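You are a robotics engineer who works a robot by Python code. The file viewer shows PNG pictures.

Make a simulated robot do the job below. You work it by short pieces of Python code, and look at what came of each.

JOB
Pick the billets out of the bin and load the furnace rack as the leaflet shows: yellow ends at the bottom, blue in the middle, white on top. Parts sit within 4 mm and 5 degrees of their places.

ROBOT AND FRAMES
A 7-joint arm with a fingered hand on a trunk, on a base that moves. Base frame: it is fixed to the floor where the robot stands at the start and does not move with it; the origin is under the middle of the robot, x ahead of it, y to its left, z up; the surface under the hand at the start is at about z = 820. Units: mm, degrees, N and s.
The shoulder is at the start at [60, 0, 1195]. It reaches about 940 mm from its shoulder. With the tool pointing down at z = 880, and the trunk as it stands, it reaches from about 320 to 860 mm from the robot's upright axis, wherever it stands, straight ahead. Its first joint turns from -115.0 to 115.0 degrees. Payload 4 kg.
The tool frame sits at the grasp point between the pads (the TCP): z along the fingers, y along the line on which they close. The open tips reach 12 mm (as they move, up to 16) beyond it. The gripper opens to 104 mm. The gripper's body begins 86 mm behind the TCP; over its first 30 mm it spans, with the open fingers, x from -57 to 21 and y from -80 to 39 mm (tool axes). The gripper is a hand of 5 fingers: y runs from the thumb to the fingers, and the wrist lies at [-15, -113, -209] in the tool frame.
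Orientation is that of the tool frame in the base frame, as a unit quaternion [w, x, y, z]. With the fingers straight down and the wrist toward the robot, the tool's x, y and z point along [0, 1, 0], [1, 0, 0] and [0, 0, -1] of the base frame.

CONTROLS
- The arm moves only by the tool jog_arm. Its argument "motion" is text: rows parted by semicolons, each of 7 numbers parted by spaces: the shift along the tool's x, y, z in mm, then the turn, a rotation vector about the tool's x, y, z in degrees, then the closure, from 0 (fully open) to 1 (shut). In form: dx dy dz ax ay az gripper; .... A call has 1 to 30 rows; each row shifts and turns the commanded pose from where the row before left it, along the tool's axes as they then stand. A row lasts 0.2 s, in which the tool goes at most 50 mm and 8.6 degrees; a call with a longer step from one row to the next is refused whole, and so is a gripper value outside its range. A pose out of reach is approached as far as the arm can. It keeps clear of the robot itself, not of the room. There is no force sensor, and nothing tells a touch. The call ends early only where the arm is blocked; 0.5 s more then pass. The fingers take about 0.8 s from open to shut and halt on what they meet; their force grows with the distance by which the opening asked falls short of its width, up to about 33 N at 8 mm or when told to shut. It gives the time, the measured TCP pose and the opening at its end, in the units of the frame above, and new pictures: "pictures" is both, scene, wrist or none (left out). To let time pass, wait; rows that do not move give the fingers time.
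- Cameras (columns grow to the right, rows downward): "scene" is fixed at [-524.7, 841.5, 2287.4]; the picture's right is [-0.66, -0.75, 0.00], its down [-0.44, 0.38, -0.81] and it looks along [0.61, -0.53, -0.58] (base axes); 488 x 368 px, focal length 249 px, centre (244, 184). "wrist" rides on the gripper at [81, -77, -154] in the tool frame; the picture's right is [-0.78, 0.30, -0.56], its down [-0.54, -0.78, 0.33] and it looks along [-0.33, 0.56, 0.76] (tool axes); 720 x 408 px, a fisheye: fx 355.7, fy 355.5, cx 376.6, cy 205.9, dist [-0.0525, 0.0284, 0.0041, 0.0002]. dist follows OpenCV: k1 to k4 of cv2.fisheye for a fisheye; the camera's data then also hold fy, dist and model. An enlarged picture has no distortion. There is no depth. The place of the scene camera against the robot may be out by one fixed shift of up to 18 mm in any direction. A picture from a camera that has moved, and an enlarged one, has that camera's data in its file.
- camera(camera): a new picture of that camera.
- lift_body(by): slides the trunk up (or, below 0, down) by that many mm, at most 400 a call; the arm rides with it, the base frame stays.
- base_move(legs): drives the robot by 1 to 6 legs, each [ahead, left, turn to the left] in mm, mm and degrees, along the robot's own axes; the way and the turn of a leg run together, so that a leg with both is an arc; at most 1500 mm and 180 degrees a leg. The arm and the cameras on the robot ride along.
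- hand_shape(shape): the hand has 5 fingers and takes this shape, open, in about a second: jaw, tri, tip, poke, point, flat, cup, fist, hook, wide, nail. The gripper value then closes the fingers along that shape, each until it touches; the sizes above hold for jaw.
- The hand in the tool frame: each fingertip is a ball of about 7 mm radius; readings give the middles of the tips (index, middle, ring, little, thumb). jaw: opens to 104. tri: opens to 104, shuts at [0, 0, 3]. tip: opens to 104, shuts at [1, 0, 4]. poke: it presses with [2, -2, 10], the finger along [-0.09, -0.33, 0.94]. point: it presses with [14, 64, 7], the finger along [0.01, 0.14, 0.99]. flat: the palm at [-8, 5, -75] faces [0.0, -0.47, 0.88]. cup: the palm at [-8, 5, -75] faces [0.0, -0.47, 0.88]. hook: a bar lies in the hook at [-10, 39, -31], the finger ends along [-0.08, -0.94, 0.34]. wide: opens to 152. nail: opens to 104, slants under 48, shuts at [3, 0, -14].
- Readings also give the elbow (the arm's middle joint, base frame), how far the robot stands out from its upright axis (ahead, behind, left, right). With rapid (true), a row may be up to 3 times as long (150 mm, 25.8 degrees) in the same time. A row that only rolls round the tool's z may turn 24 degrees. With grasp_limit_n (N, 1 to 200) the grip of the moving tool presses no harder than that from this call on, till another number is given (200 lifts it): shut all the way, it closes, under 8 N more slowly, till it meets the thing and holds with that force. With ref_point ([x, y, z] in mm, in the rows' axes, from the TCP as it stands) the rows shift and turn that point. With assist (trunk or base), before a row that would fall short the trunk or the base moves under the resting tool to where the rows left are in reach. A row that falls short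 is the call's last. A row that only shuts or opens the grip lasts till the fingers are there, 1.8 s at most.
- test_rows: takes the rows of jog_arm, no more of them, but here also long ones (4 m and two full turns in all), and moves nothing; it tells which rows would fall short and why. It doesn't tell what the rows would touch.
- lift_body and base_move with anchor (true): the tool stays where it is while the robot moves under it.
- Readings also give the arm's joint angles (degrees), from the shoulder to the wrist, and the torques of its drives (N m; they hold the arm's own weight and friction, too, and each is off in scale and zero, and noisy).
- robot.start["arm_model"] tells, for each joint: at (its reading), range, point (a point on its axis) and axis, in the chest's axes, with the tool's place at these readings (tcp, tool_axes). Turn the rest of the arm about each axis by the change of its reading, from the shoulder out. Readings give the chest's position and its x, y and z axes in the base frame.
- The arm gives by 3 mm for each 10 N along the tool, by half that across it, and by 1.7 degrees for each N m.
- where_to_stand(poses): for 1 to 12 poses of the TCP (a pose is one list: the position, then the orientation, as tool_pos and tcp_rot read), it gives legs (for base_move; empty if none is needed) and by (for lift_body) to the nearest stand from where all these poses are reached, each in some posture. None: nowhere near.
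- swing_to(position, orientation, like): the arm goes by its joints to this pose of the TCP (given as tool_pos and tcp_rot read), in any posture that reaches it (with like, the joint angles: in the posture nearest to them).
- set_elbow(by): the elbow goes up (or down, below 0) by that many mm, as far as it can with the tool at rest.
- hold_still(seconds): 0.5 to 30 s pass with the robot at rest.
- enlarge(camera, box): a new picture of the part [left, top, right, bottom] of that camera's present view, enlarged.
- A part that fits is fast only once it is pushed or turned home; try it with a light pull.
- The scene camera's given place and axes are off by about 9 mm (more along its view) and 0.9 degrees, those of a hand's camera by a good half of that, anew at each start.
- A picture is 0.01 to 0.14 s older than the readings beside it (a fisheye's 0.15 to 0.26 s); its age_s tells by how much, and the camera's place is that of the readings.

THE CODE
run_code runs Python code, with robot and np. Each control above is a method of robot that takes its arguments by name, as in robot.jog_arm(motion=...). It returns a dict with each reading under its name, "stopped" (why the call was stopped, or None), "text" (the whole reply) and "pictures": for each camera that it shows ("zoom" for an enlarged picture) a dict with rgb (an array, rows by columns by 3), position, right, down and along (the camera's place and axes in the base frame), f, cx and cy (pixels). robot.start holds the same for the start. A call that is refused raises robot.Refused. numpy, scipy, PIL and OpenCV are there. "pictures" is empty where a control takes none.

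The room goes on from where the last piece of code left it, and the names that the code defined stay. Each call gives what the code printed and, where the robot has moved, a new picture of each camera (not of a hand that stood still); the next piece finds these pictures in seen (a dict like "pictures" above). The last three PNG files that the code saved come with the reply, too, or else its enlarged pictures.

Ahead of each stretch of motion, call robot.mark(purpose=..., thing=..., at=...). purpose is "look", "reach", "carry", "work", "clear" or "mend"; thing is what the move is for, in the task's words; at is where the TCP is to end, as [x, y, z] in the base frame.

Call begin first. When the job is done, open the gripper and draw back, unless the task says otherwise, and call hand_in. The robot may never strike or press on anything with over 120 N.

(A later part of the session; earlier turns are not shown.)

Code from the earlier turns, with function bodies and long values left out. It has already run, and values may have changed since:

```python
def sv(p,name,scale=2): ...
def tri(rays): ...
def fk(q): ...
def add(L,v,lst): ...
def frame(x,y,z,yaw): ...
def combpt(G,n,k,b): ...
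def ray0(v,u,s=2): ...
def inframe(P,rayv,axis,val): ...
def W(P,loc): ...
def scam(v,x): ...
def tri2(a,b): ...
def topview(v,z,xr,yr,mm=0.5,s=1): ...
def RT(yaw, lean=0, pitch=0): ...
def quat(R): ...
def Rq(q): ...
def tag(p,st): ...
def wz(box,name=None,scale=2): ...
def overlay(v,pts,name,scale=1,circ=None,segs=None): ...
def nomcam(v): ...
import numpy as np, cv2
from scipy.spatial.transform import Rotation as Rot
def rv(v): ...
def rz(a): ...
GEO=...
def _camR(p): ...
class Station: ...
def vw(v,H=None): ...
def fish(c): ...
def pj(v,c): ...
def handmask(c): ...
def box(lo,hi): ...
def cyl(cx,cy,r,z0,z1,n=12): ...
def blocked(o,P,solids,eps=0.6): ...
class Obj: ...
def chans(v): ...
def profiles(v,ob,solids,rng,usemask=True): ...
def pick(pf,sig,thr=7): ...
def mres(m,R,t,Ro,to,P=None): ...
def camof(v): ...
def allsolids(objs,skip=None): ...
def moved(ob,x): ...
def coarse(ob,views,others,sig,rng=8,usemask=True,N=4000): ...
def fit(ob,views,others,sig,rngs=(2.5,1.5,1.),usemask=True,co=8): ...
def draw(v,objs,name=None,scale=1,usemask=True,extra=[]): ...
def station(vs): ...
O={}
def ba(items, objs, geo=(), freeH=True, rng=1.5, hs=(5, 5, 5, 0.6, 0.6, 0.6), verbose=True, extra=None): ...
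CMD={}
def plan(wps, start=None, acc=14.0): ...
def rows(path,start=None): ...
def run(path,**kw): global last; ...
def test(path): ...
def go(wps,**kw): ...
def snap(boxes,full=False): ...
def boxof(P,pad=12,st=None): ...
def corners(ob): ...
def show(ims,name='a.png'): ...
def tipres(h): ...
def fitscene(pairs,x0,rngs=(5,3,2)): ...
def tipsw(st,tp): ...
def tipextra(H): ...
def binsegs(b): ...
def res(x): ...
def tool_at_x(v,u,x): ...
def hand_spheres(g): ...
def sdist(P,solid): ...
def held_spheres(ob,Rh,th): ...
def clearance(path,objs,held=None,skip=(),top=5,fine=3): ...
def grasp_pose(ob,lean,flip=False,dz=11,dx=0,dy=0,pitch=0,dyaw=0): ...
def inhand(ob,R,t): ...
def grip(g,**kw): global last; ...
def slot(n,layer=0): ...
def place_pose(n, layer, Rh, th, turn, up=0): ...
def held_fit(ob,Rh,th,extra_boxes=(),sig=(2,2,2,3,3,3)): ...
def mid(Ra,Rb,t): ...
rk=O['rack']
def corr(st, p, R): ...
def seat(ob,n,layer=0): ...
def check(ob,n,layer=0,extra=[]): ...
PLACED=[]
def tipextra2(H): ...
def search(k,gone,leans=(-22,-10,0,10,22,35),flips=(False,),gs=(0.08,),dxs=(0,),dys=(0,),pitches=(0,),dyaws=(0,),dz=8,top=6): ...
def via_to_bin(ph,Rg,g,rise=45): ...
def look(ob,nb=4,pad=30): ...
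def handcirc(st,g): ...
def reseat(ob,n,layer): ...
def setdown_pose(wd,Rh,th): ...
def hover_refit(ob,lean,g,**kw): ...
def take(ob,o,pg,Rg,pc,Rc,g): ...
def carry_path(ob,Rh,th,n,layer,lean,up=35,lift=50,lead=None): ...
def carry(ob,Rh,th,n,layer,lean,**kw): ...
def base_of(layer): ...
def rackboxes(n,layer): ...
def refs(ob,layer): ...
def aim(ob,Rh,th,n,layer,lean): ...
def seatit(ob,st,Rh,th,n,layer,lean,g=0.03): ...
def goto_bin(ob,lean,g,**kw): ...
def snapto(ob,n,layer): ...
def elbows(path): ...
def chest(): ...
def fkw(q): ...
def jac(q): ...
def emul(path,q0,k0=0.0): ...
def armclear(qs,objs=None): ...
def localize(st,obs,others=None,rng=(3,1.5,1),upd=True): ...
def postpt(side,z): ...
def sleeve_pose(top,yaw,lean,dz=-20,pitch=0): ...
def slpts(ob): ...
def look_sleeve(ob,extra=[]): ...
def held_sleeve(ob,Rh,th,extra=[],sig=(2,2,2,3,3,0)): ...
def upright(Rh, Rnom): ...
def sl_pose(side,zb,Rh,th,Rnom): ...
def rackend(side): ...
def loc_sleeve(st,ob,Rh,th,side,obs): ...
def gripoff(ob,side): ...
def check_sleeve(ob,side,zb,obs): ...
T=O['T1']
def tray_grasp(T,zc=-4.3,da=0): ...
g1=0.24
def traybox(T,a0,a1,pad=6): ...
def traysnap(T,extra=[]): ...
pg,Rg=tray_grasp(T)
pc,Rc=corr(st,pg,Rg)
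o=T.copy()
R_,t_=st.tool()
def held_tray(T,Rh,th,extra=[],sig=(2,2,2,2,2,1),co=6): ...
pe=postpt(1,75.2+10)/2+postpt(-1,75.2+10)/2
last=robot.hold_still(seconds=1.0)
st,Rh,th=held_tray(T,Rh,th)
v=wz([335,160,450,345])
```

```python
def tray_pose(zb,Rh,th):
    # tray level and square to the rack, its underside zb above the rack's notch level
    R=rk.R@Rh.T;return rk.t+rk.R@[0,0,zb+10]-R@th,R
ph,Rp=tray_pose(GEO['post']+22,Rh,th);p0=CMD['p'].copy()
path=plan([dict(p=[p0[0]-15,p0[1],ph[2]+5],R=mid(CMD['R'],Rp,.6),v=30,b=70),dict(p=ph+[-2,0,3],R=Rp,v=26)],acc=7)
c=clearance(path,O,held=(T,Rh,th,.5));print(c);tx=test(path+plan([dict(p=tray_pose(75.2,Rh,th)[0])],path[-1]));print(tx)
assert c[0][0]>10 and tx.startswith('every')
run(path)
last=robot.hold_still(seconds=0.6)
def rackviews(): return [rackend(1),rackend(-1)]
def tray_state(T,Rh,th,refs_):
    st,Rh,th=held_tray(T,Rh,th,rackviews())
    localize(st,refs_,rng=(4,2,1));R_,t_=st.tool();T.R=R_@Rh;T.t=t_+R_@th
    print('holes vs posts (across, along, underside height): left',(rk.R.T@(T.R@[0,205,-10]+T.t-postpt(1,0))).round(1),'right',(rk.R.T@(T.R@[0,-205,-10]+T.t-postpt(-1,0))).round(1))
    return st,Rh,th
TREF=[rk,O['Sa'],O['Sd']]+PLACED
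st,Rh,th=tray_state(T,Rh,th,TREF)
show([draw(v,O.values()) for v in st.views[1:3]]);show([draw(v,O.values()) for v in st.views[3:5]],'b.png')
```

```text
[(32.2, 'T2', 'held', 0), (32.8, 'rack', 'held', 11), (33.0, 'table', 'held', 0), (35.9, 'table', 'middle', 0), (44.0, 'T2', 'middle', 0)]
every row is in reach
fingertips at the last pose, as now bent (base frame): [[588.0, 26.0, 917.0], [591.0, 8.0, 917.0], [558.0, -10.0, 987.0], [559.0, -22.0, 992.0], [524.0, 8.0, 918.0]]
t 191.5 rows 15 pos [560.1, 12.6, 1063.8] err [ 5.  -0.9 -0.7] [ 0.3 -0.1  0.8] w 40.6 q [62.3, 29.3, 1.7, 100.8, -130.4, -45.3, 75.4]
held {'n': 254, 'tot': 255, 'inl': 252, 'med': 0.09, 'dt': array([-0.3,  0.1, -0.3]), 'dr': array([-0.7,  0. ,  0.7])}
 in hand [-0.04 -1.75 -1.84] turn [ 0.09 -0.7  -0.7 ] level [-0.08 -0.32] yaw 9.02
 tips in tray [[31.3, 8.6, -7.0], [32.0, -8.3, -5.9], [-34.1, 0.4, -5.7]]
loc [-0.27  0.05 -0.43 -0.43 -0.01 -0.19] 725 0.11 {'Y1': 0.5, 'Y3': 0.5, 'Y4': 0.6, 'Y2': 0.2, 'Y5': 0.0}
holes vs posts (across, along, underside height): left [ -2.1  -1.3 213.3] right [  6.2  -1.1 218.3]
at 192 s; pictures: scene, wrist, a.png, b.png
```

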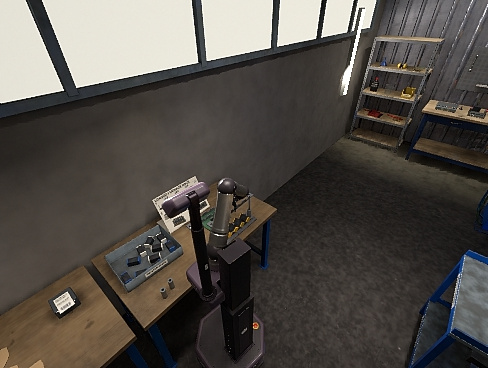

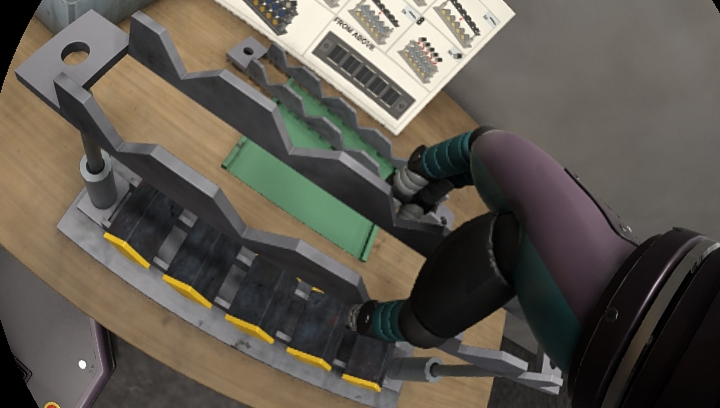

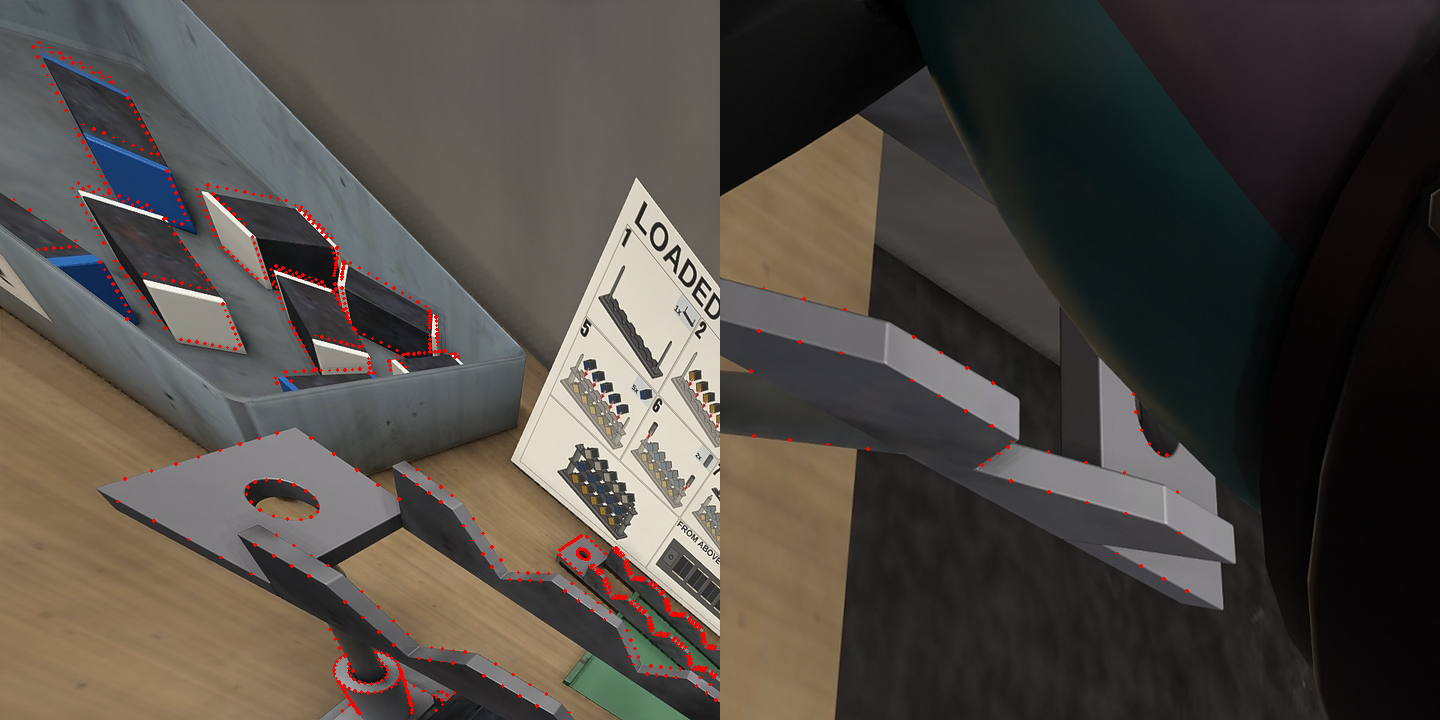

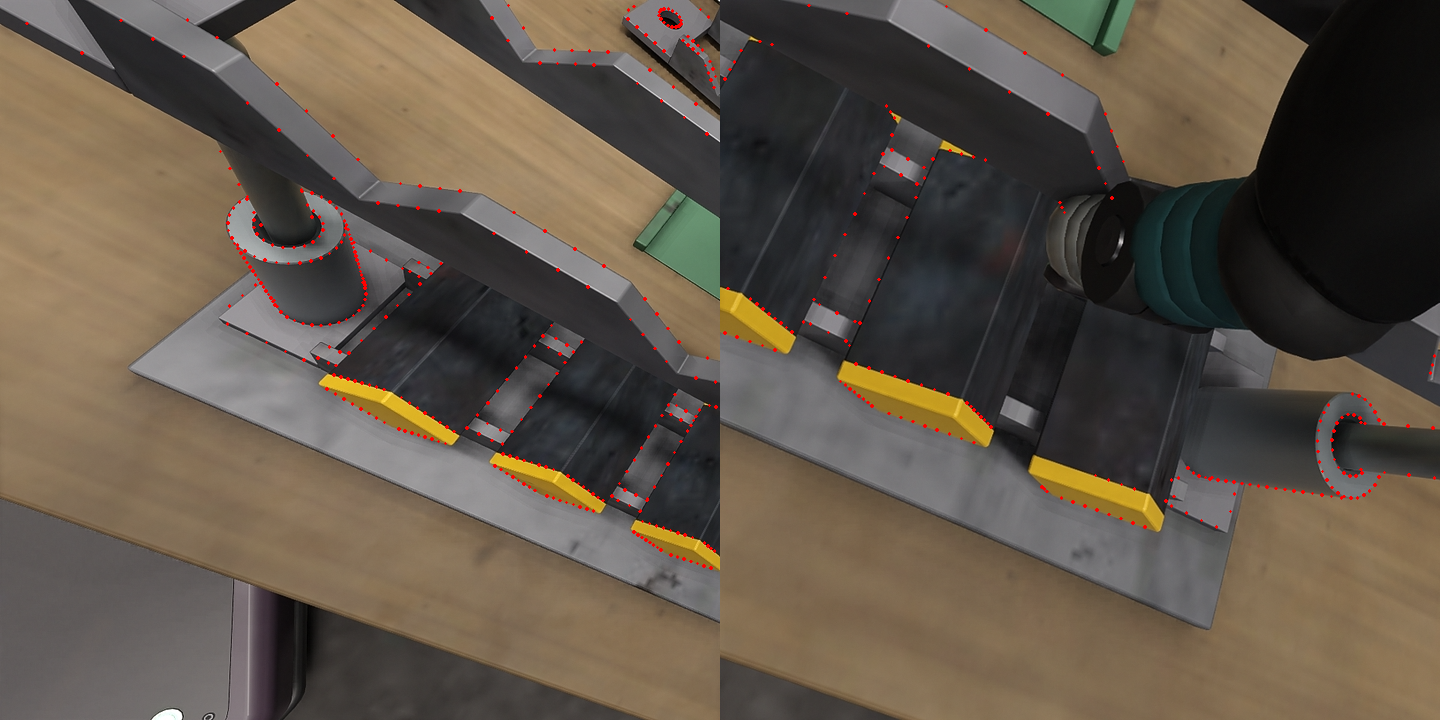

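```python
print(np.degrees(rk.R[2,:2]),np.degrees(O['T2'].R[2,:2]))
def holes(T): print('holes vs posts: left',(rk.R.T@(T.R@[0,205,-10]+T.t-postpt(1,0))).round(1),'right',(rk.R.T@(T.R@[0,-205,-10]+T.t-postpt(-1,0))).round(1))
for refs_ in ([rk],[rk,O['T2']]+[O[k] for k in('W5','B1','W1','W3','B4')]+PLACED):
    st.d=np.zeros(6);localize(st,refs_,rng=(4,2,1));R_,t_=st.tool();T.R=R_@Rh;T.t=t_+R_@th;holes(T)
for k in('Sa','Sd'):
    o=O[k].copy();print(k,fit(o,st.views[3:],[q for q in O.values() if q is not O[k]],(1,1,3,0,0,0),co=4))
print([round(float((rk.R.T@(b.t-rk.t))[0]),1) for b in PLACED])
```

```text
[-0.02 -0.04] [0.02 0.  ]
loc [-0.34 -1.37  0.17 -0.01  0.03 -0.02] 139 0.1 {}
holes vs posts: left [ -3.   -2.6 215.4] right [  6.6  -2.5 217.5]
loc [-0.42 -1.2  -0.33 -0.05 -0.03 -0.02] 1176 0.11 {'Y1': -0.4, 'Y3': -0.2, 'Y4': -0.0, 'Y2': 0.1, 'Y5': 0.3}
holes vs posts: left [ -3.1  -2.4 214.7] right [  6.6  -2.3 217.1]
Sa {'n': 91, 'tot': 92, 'inl': 85, 'med': 0.1, 'dt': array([-0.6,  0.7, -0.5]), 'dr': array([0., 0., 0.])}
Sd {'n': 60, 'tot': 60, 'inl': 54, 'med': 0.1, 'dt': array([ 0.3,  0.7, -0.7]), 'dr': array([0., 0., 0.])}
[0.3, 0.6, -0.1, -0.3, -1.8]
at 192 s; pictures: none, as the robot has not moved
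```

```python
TREF=[rk,O['T2']]+[O[k] for k in('W5','B1','W1','W3','B4')]+PLACED
ph,Rp=tray_pose(GEO['post']+5,Rh,th);pc,Rc=corr(st,ph,Rp)
run(plan([dict(p=pc,R=Rc,v=5)],acc=3))
st,Rh,th=tray_state(T,Rh,th,TREF)
show([draw(v,[T,rk]) for v in st.views[1:3]])
```

```text
t 193.3 rows 4 pos [557.4, 13.7, 1045.0] err [ 4.4 -1.9 -0.9] [0.1 0.  0.3] w 40.6 q [62.6, 30.8, 2.0, 102.5, -128.0, -42.3, 73.2]
held {'n': 257, 'tot': 257, 'inl': 254, 'med': 0.07, 'dt': array([-0. ,  0.1,  0. ]), 'dr': array([ 0. , -0. , -0.2])}
 in hand [ 0.05 -1.78 -1.86] turn [-0.04  0.03  0.25] level [-0.12 -0.26] yaw 7.19
 tips in tray [[31.3, 8.6, -7.1], [32.0, -8.3, -5.9], [-34.1, 0.2, -5.7]]
loc [-0.39 -0.35  2.39  0.03 -0.01  0.07] 1097 0.1 {'Y1': -0.0, 'Y3': -0.0, 'Y4': -0.0, 'Y2': 0.0, 'Y5': -0.1}
holes vs posts (across, along, underside height): left [  1.   -0.4 198.7] right [ -1.8  -0.4 200.1]
at 193 s; pictures: scene, wrist, a.png
```

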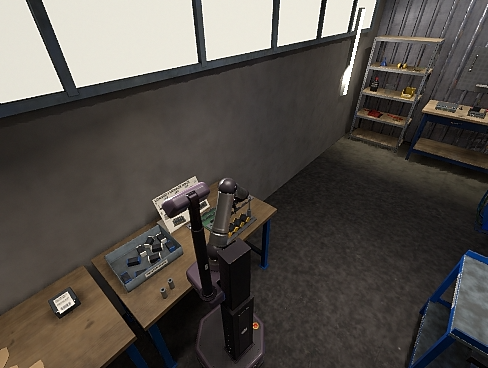

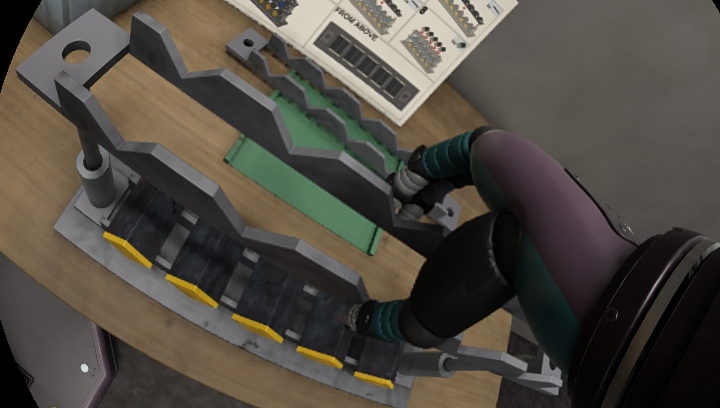

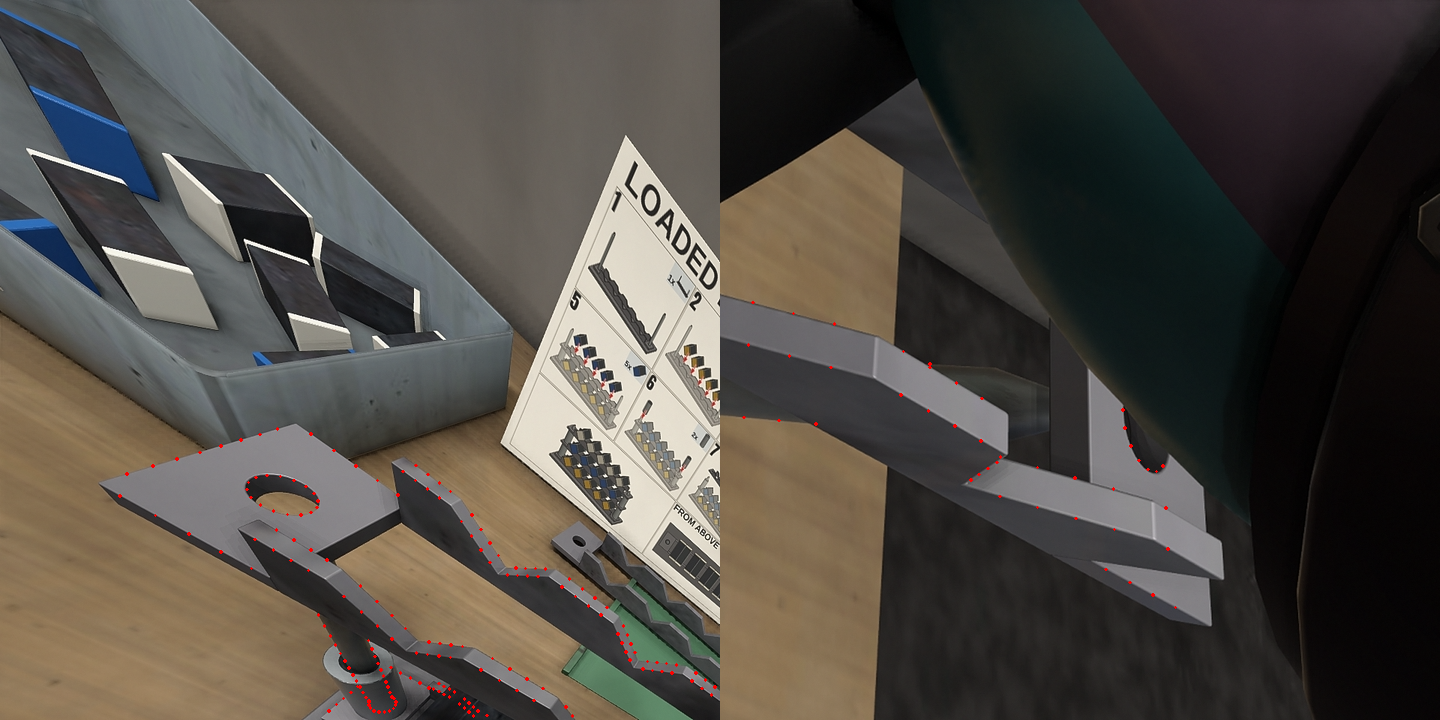

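```python
ph,Rp=tray_pose(GEO['post']+2,Rh,th);pc,Rc=corr(st,ph,Rp);Rc=mid(CMD['R'],Rc,.8)
run(plan([dict(p=pc,R=Rc,v=4,b=3),dict(p=pc+[0,0,-34],v=6)],acc=3))
st,Rh,th=tray_state(T,Rh,th,TREF)
show([draw(v,[T,rk]) for v in st.views[1:3]])
```

```text
t 195.4 rows 8 pos [555.5, 14.9, 1006.6] err [ 2.2 -1.1 -0.2] [-0.2  0.2  0.3] w 40.5 q [65.1, 35.5, 5.2, 103.6, -124.9, -37.9, 67.2]
held {'n': 238, 'tot': 238, 'inl': 235, 'med': 0.08, 'dt': array([ 0. , -0.4, -0.3]), 'dr': array([-5.3, -0.5,  0.1])}
 in hand [-0.31 -1.8  -1.55] turn [ 0.17 -5.32 -0.09] level [-0.41 -5.61] yaw 7.49
 tips in tray [[32.1, 8.8, -4.7], [31.2, -8.5, -6.3], [-34.1, 1.1, -5.4]]
loc [-0.23 -1.04  0.29  0.03 -0.04 -0.02] 1130 0.19 {'Y1': -0.3, 'Y3': -0.2, 'Y4': -0.1, 'Y2': -0.2, 'Y5': -0.0}
holes vs posts (across, along, underside height): left [ -0.6  -1.2 138.9] right [ -1.7   0.7 178.6]
at 195 s; pictures: scene, wrist, a.png
```

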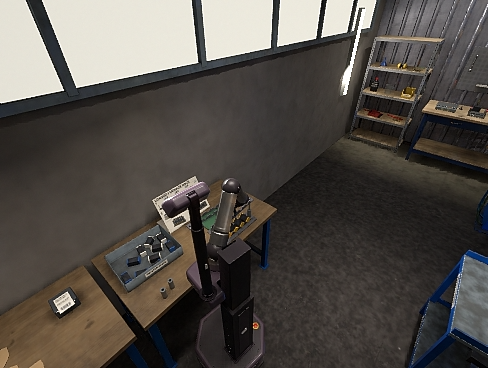

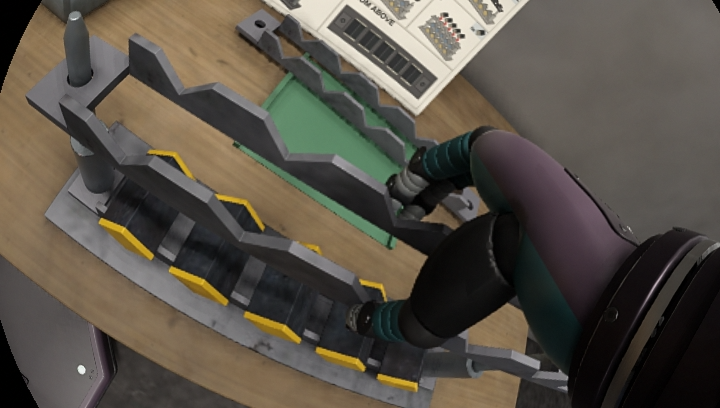

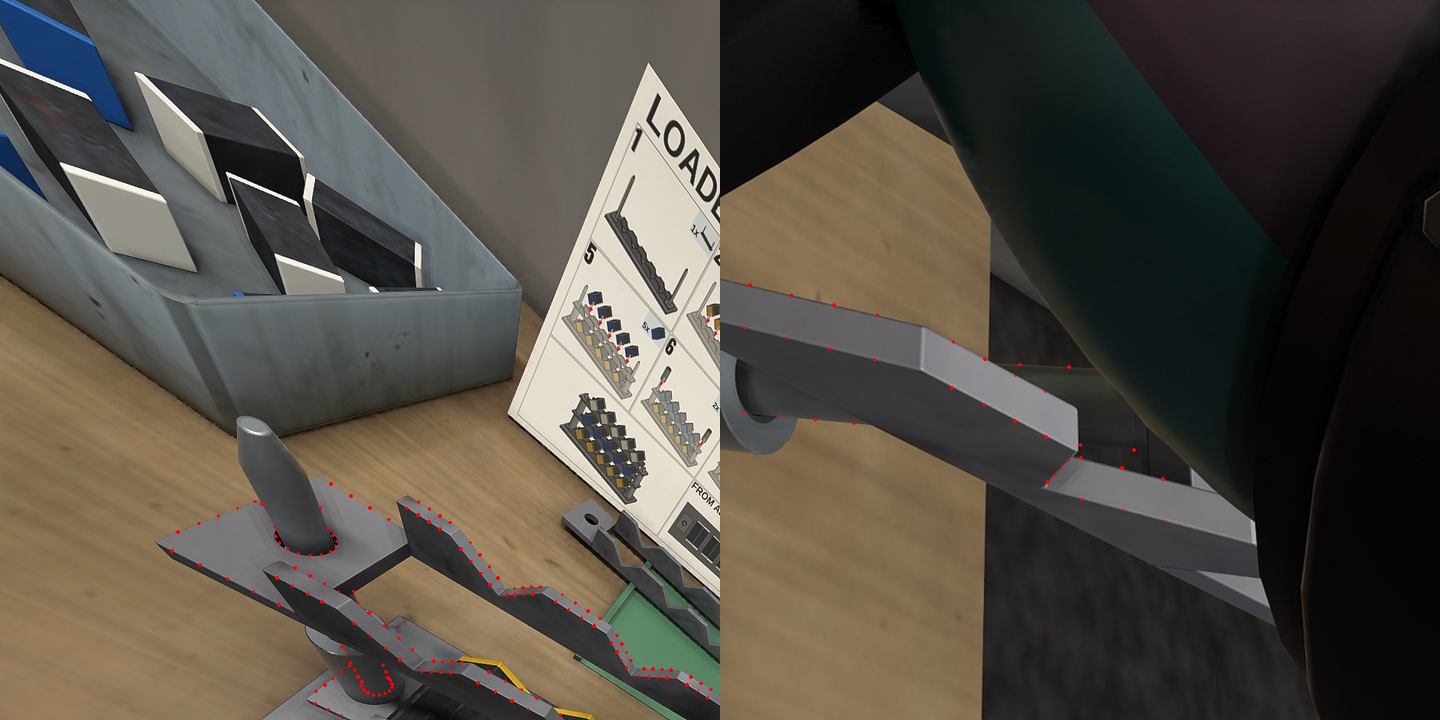

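```python
robot.mark(purpose='mend',thing='tray, tipped on the right post',at=CMD['p'].round().tolist())
b_=rk.R[:,0]
p1=CMD['p']+b_*1.2+[0,0,1.5];R1=rv(np.array([0,0,1.])*0.15)@CMD['R']
R2=rv(b_*4.5)@R1
run([dict(p=p1,R=R1,g=1)]+[dict(p=p1,R=mid(R1,R2,t),g=1) for t in (.15,.4,.7,1)])
st,Rh,th=tray_state(T,Rh,th,TREF)
show([draw(v,[T,rk]) for v in st.views[1:3]])
```

```text
t 197.1 rows 5 pos [557.4, 16.9, 1006.7] err [ 2.9  0.8 -1.6] [0.1 0.1 0.4] w 40.5 q [64.2, 37.3, 3.3, 100.1, -127.6, -43.7, 72.3]
held {'n': 240, 'tot': 242, 'inl': 236, 'med': 0.08, 'dt': array([-0.2, -0.1, -0.1]), 'dr': array([ 0.5,  0.1, -0.3])}
 in hand [-0.34 -1.98 -1.49] turn [-0.    0.47  0.28] level [-0.3  -0.35] yaw 7.53
 tips in tray [[32.2, 9.0, -4.8], [31.4, -8.4, -6.1], [-34.9, 0.5, -4.6]]
loc [ 0.49 -0.82 -0.45 -0.1   0.02  0.06] 1057 0.11 {'Y1': 0.3, 'Y3': 0.0, 'Y4': 0.0, 'Y2': -0.2, 'Y5': 0.1}
holes vs posts (across, along, underside height): left [  0.5   1.  156.8] right [  0.    1.  159.7]
at 197 s; pictures: scene, wrist, a.png
```

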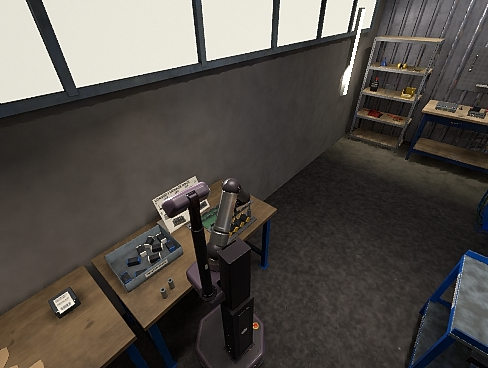

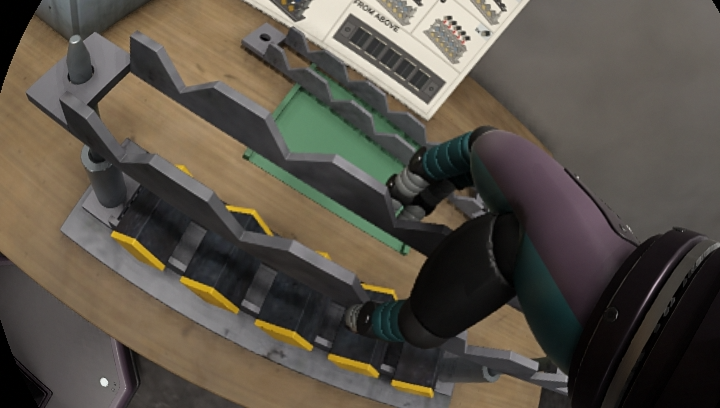

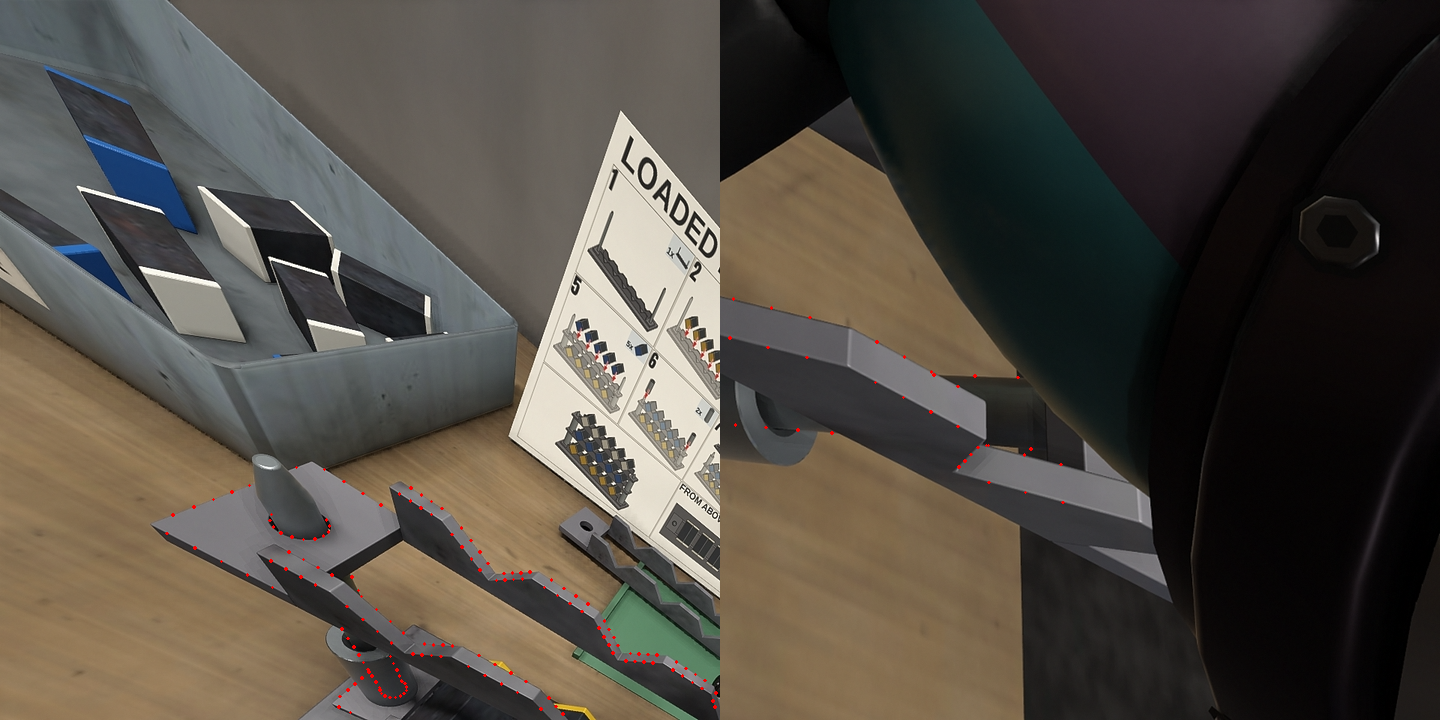

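```python
robot.mark(purpose='carry',thing='tray onto the posts',at=tray_pose(75.2,Rh,th)[0].round().tolist())
def tray_step(T,st,Rh,th,zb,v=8,gain=.8,refs_=None):
    ph,Rp=tray_pose(zb,Rh,th);pc,Rc=corr(st,ph,Rp);p0=CMD['p'];pc[:2]=p0[:2]+gain*(pc[:2]-p0[:2]);Rc=mid(CMD['R'],Rc,gain)
    run(plan([dict(p=np.r_[pc[:2],p0[2]-2],R=Rc,v=3,b=2),dict(p=pc,v=v)],acc=3))
    return tray_state(T,Rh,th,refs_ or TREF)
st,Rh,th=tray_step(T,st,Rh,th,125)
assert abs(np.degrees(T.R[2,1]))<2
st,Rh,th=tray_step(T,st,Rh,th,88)
show([draw(v,[T,rk]) for v in st.views[1:3]])
```

```text
t 198.7 rows 6 pos [557.0, 14.5, 973.2] err [ 2.6 -0.8 -1.8] [ 0.5 -0.   0.3] w 40.5 q [65.0, 41.9, 4.0, 99.5, -124.7, -41.6, 67.9]
held {'n': 246, 'tot': 249, 'inl': 242, 'med': 0.09, 'dt': array([ 0. , -0.2, -0.1]), 'dr': array([4.7, 0.6, 0.1])}
 in hand [-0.54 -1.98 -1.44] turn [ 0.    4.72 -0.04] level [0.02 4.93] yaw 7.51
 tips in tray [[32.2, 8.7, -5.4], [31.4, -8.7, -5.4], [-34.9, 0.3, -4.6]]
loc [ 0.23 -0.27  1.64 -0.07  0.06  0.02] 1112 0.19 {'Y1': -0.1, 'Y3': -0.1, 'Y4': -0.1, 'Y2': -0.0, 'Y5': -0.1}
holes vs posts (across, along, underside height): left [  0.4  -0.5 144.8] right [ -0.5   1.  109.7]
Traceback (most recent call last):
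  File "code77", line 8, in <module>
    assert abs(np.degrees(T.R[2,1]))<2
           ^^^^^^^^^^^^^^^^^^^^^^^^^^^
AssertionError
at 199 s; pictures: scene, wrist, 319_zoom.png, 320_zoom.png, 321_zoom.png
```

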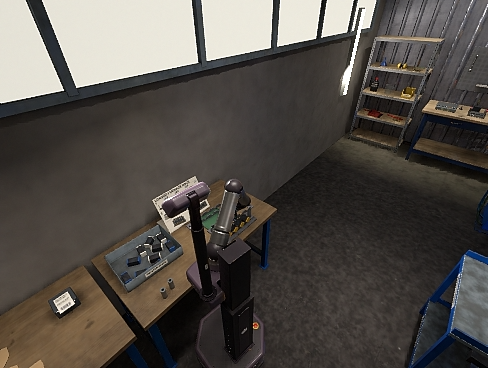

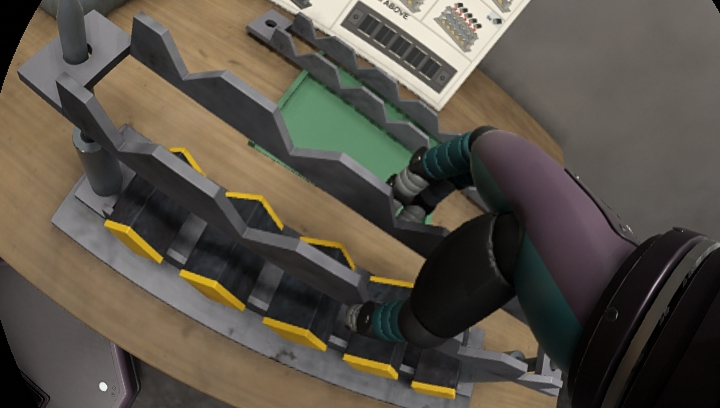

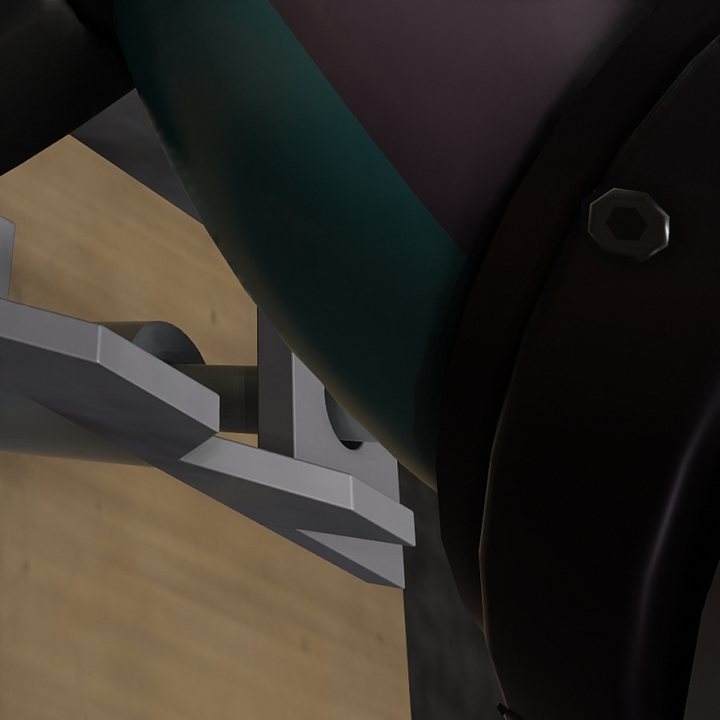

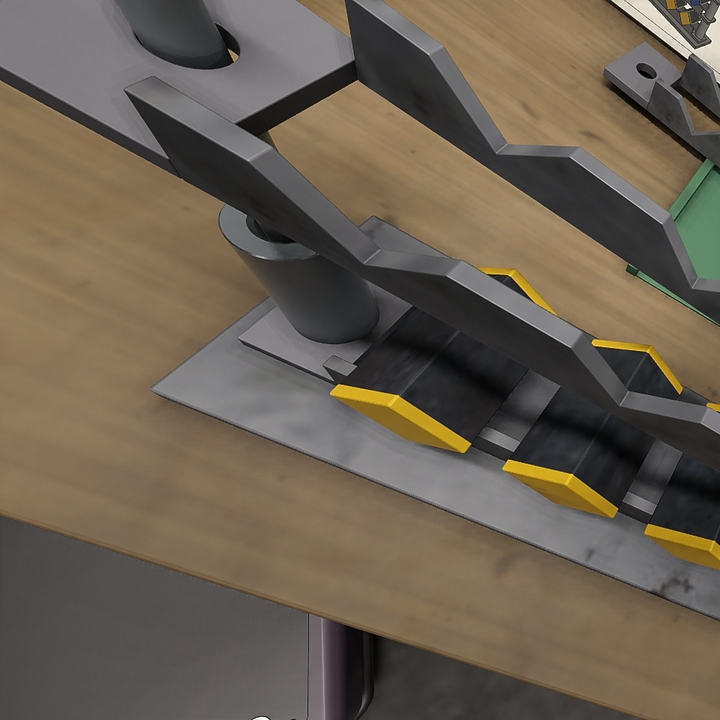

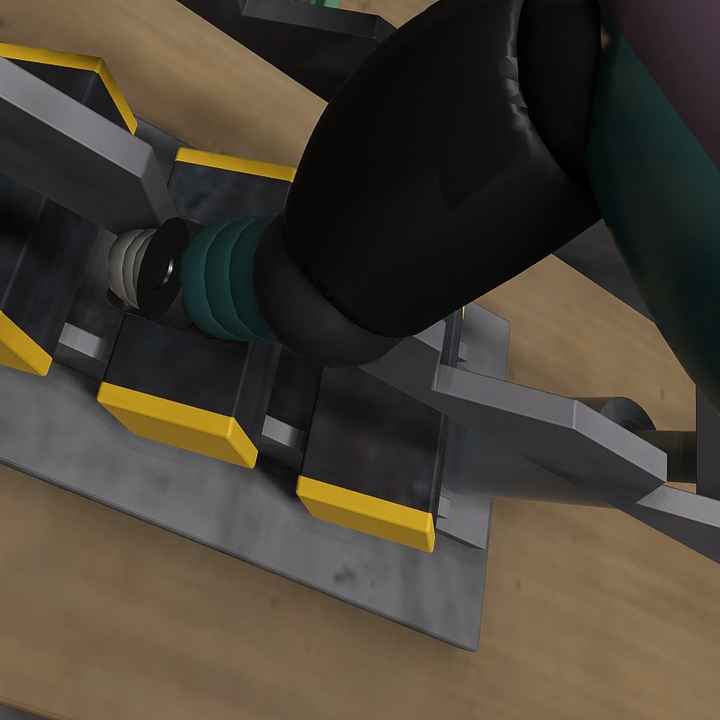

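```python
ph,Rp=tray_pose(84,Rh,th);pc,Rc=corr(st,ph,Rp);p0=CMD['p'].copy();print(pc-p0)
run(plan([dict(p=np.r_[pc[:2],p0[2]-16],R=Rc,v=7,b=5),dict(p=pc,v=7)],acc=4))
st,Rh,th=tray_state(T,Rh,th,TREF)
show([draw(v,[T,rk]) for v in st.views[3:5]])
```

```text
[ -0.05   0.43 -43.25]
t 201.0 rows 9 pos [558.4, 15.9, 931.2] err [ 4.   0.2 -0.6] [0.5 0.4 0.4] w 40.5 q [68.7, 46.4, 9.9, 102.3, -119.4, -31.4, 56.4]
held {'n': 235, 'tot': 236, 'inl': 231, 'med': 0.07, 'dt': array([ 0.1,  0. , -0.3]), 'dr': array([-2.3, -0.3, -0.3])}
 in hand [-0.51 -1.9  -1.17] turn [ 0.05 -2.3   0.3 ] level [-0.3  -2.18] yaw 7.41
 tips in tray [[32.1, 9.1, -4.8], [31.4, -8.3, -5.4], [-35.0, 0.3, -4.3]]
loc [-1.03 -1.79  1.24 -0.02 -0.   -0.02] 1323 0.29 {'Y1': 0.0, 'Y3': 0.0, 'Y4': -0.0, 'Y2': 0.1, 'Y5': 0.1}
holes vs posts (across, along, underside height): left [ 0.7 -0.8 76.2] right [-1.1 -0.5 91.7]
at 201 s; pictures: scene, wrist, a.png
```

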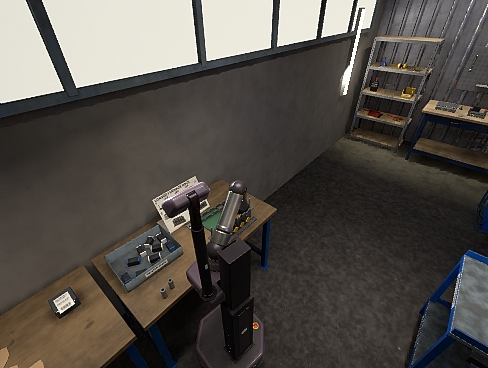

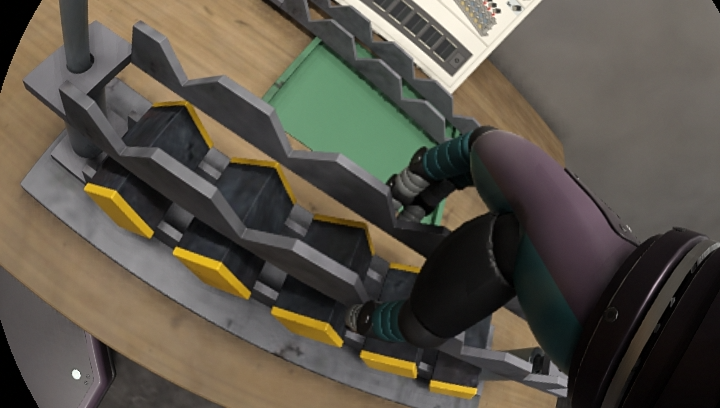

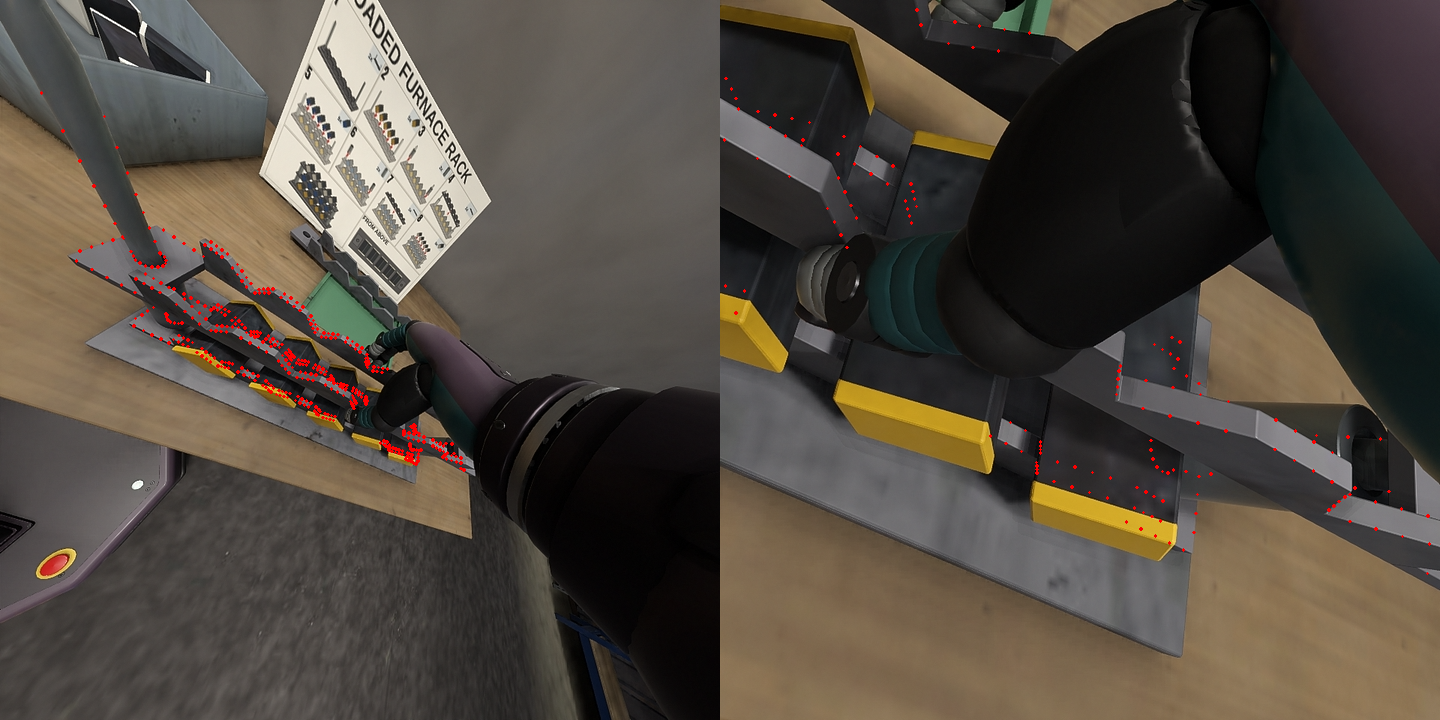

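```python
ph,Rp=tray_pose(75.0,Rh,th);pc,Rc=corr(st,ph,Rp);p0=CMD['p'].copy();print(pc-p0)
run(plan([dict(p=pc,R=Rc,v=4)],acc=4))
st,Rh,th=tray_state(T,Rh,th,TREF)
assert abs(np.degrees(T.R[2,1]))<0.6
robot.mark(purpose='clear',thing='tray',at=(CMD['p']+[0,0,70]).round().tolist())
grip(0.22)
st=traysnap(T,rackviews());localize(st,TREF,rng=(4,2,1));print(fit(T,st.views[:3],O.values(),(1,1,2,1,1,.3),co=4));holes(T);print(np.degrees(T.R[2,:2]))
show([draw(v,O.values()) for v in st.views[0:2]])
```

```text
[ 0.09  0.33 -8.92]
t 202.2 rows 4 pos [555.9, 14.9, 923.9] err [ 1.5 -1.1  1. ] [-0.   0.4 -0. ] w 40.1 q [68.6, 48.1, 9.2, 100.9, -119.9, -33.0, 57.4]
held {'n': 239, 'tot': 240, 'inl': 234, 'med': 0.08, 'dt': array([-0.1,  0.2,  0. ]), 'dr': array([0.7, 0.1, 0.6])}
 in hand [-0.35 -1.95 -1.19] turn [ 0.03  0.69 -0.56] level [-0.02  0.26] yaw 7.85
 tips in tray [[31.6, 8.8, -5.6], [31.3, -8.9, -5.3], [-34.9, 0.4, -4.4]]
loc [-0.   -0.6   0.7  -0.42 -0.07  0.08] 1292 0.29 {'Y1': 0.0, 'Y3': -0.0, 'Y4': -0.0, 'Y2': 0.2, 'Y5': -0.0}
holes vs posts (across, along, underside height): left [-1.   0.7 75.6] right [ 1.   0.7 76.6]
grip t 203.7 w 83.7 None [[8.9, 49.0, 4.5], [-9.9, 48.3, 4.6], [-25.9, -6.1, -55.5], [-36.6, -7.3, -62.7], [-0.5, -49.0, 2.6]] [556.6, 16.2, 921.5]
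loc [-0.28 -0.95 -0.17 -0.03 -0.08  0.08] 1290 0.29 {'Y1': 0.0, 'Y3': 0.0, 'Y4': 0.1, 'Y2': 0.0, 'Y5': 0.1}
{'n': 240, 'tot': 240, 'inl': 239, 'med': 0.07, 'dt': array([-0. ,  0. , -0.8]), 'dr': array([ 0.2,  0.2, -0. ])}
holes vs posts: left [-1.   0.8 75.6] right [ 0.9  0.8 74.9]
[-0.13  0.06]
at 204 s; pictures: scene, wrist, a.png
```

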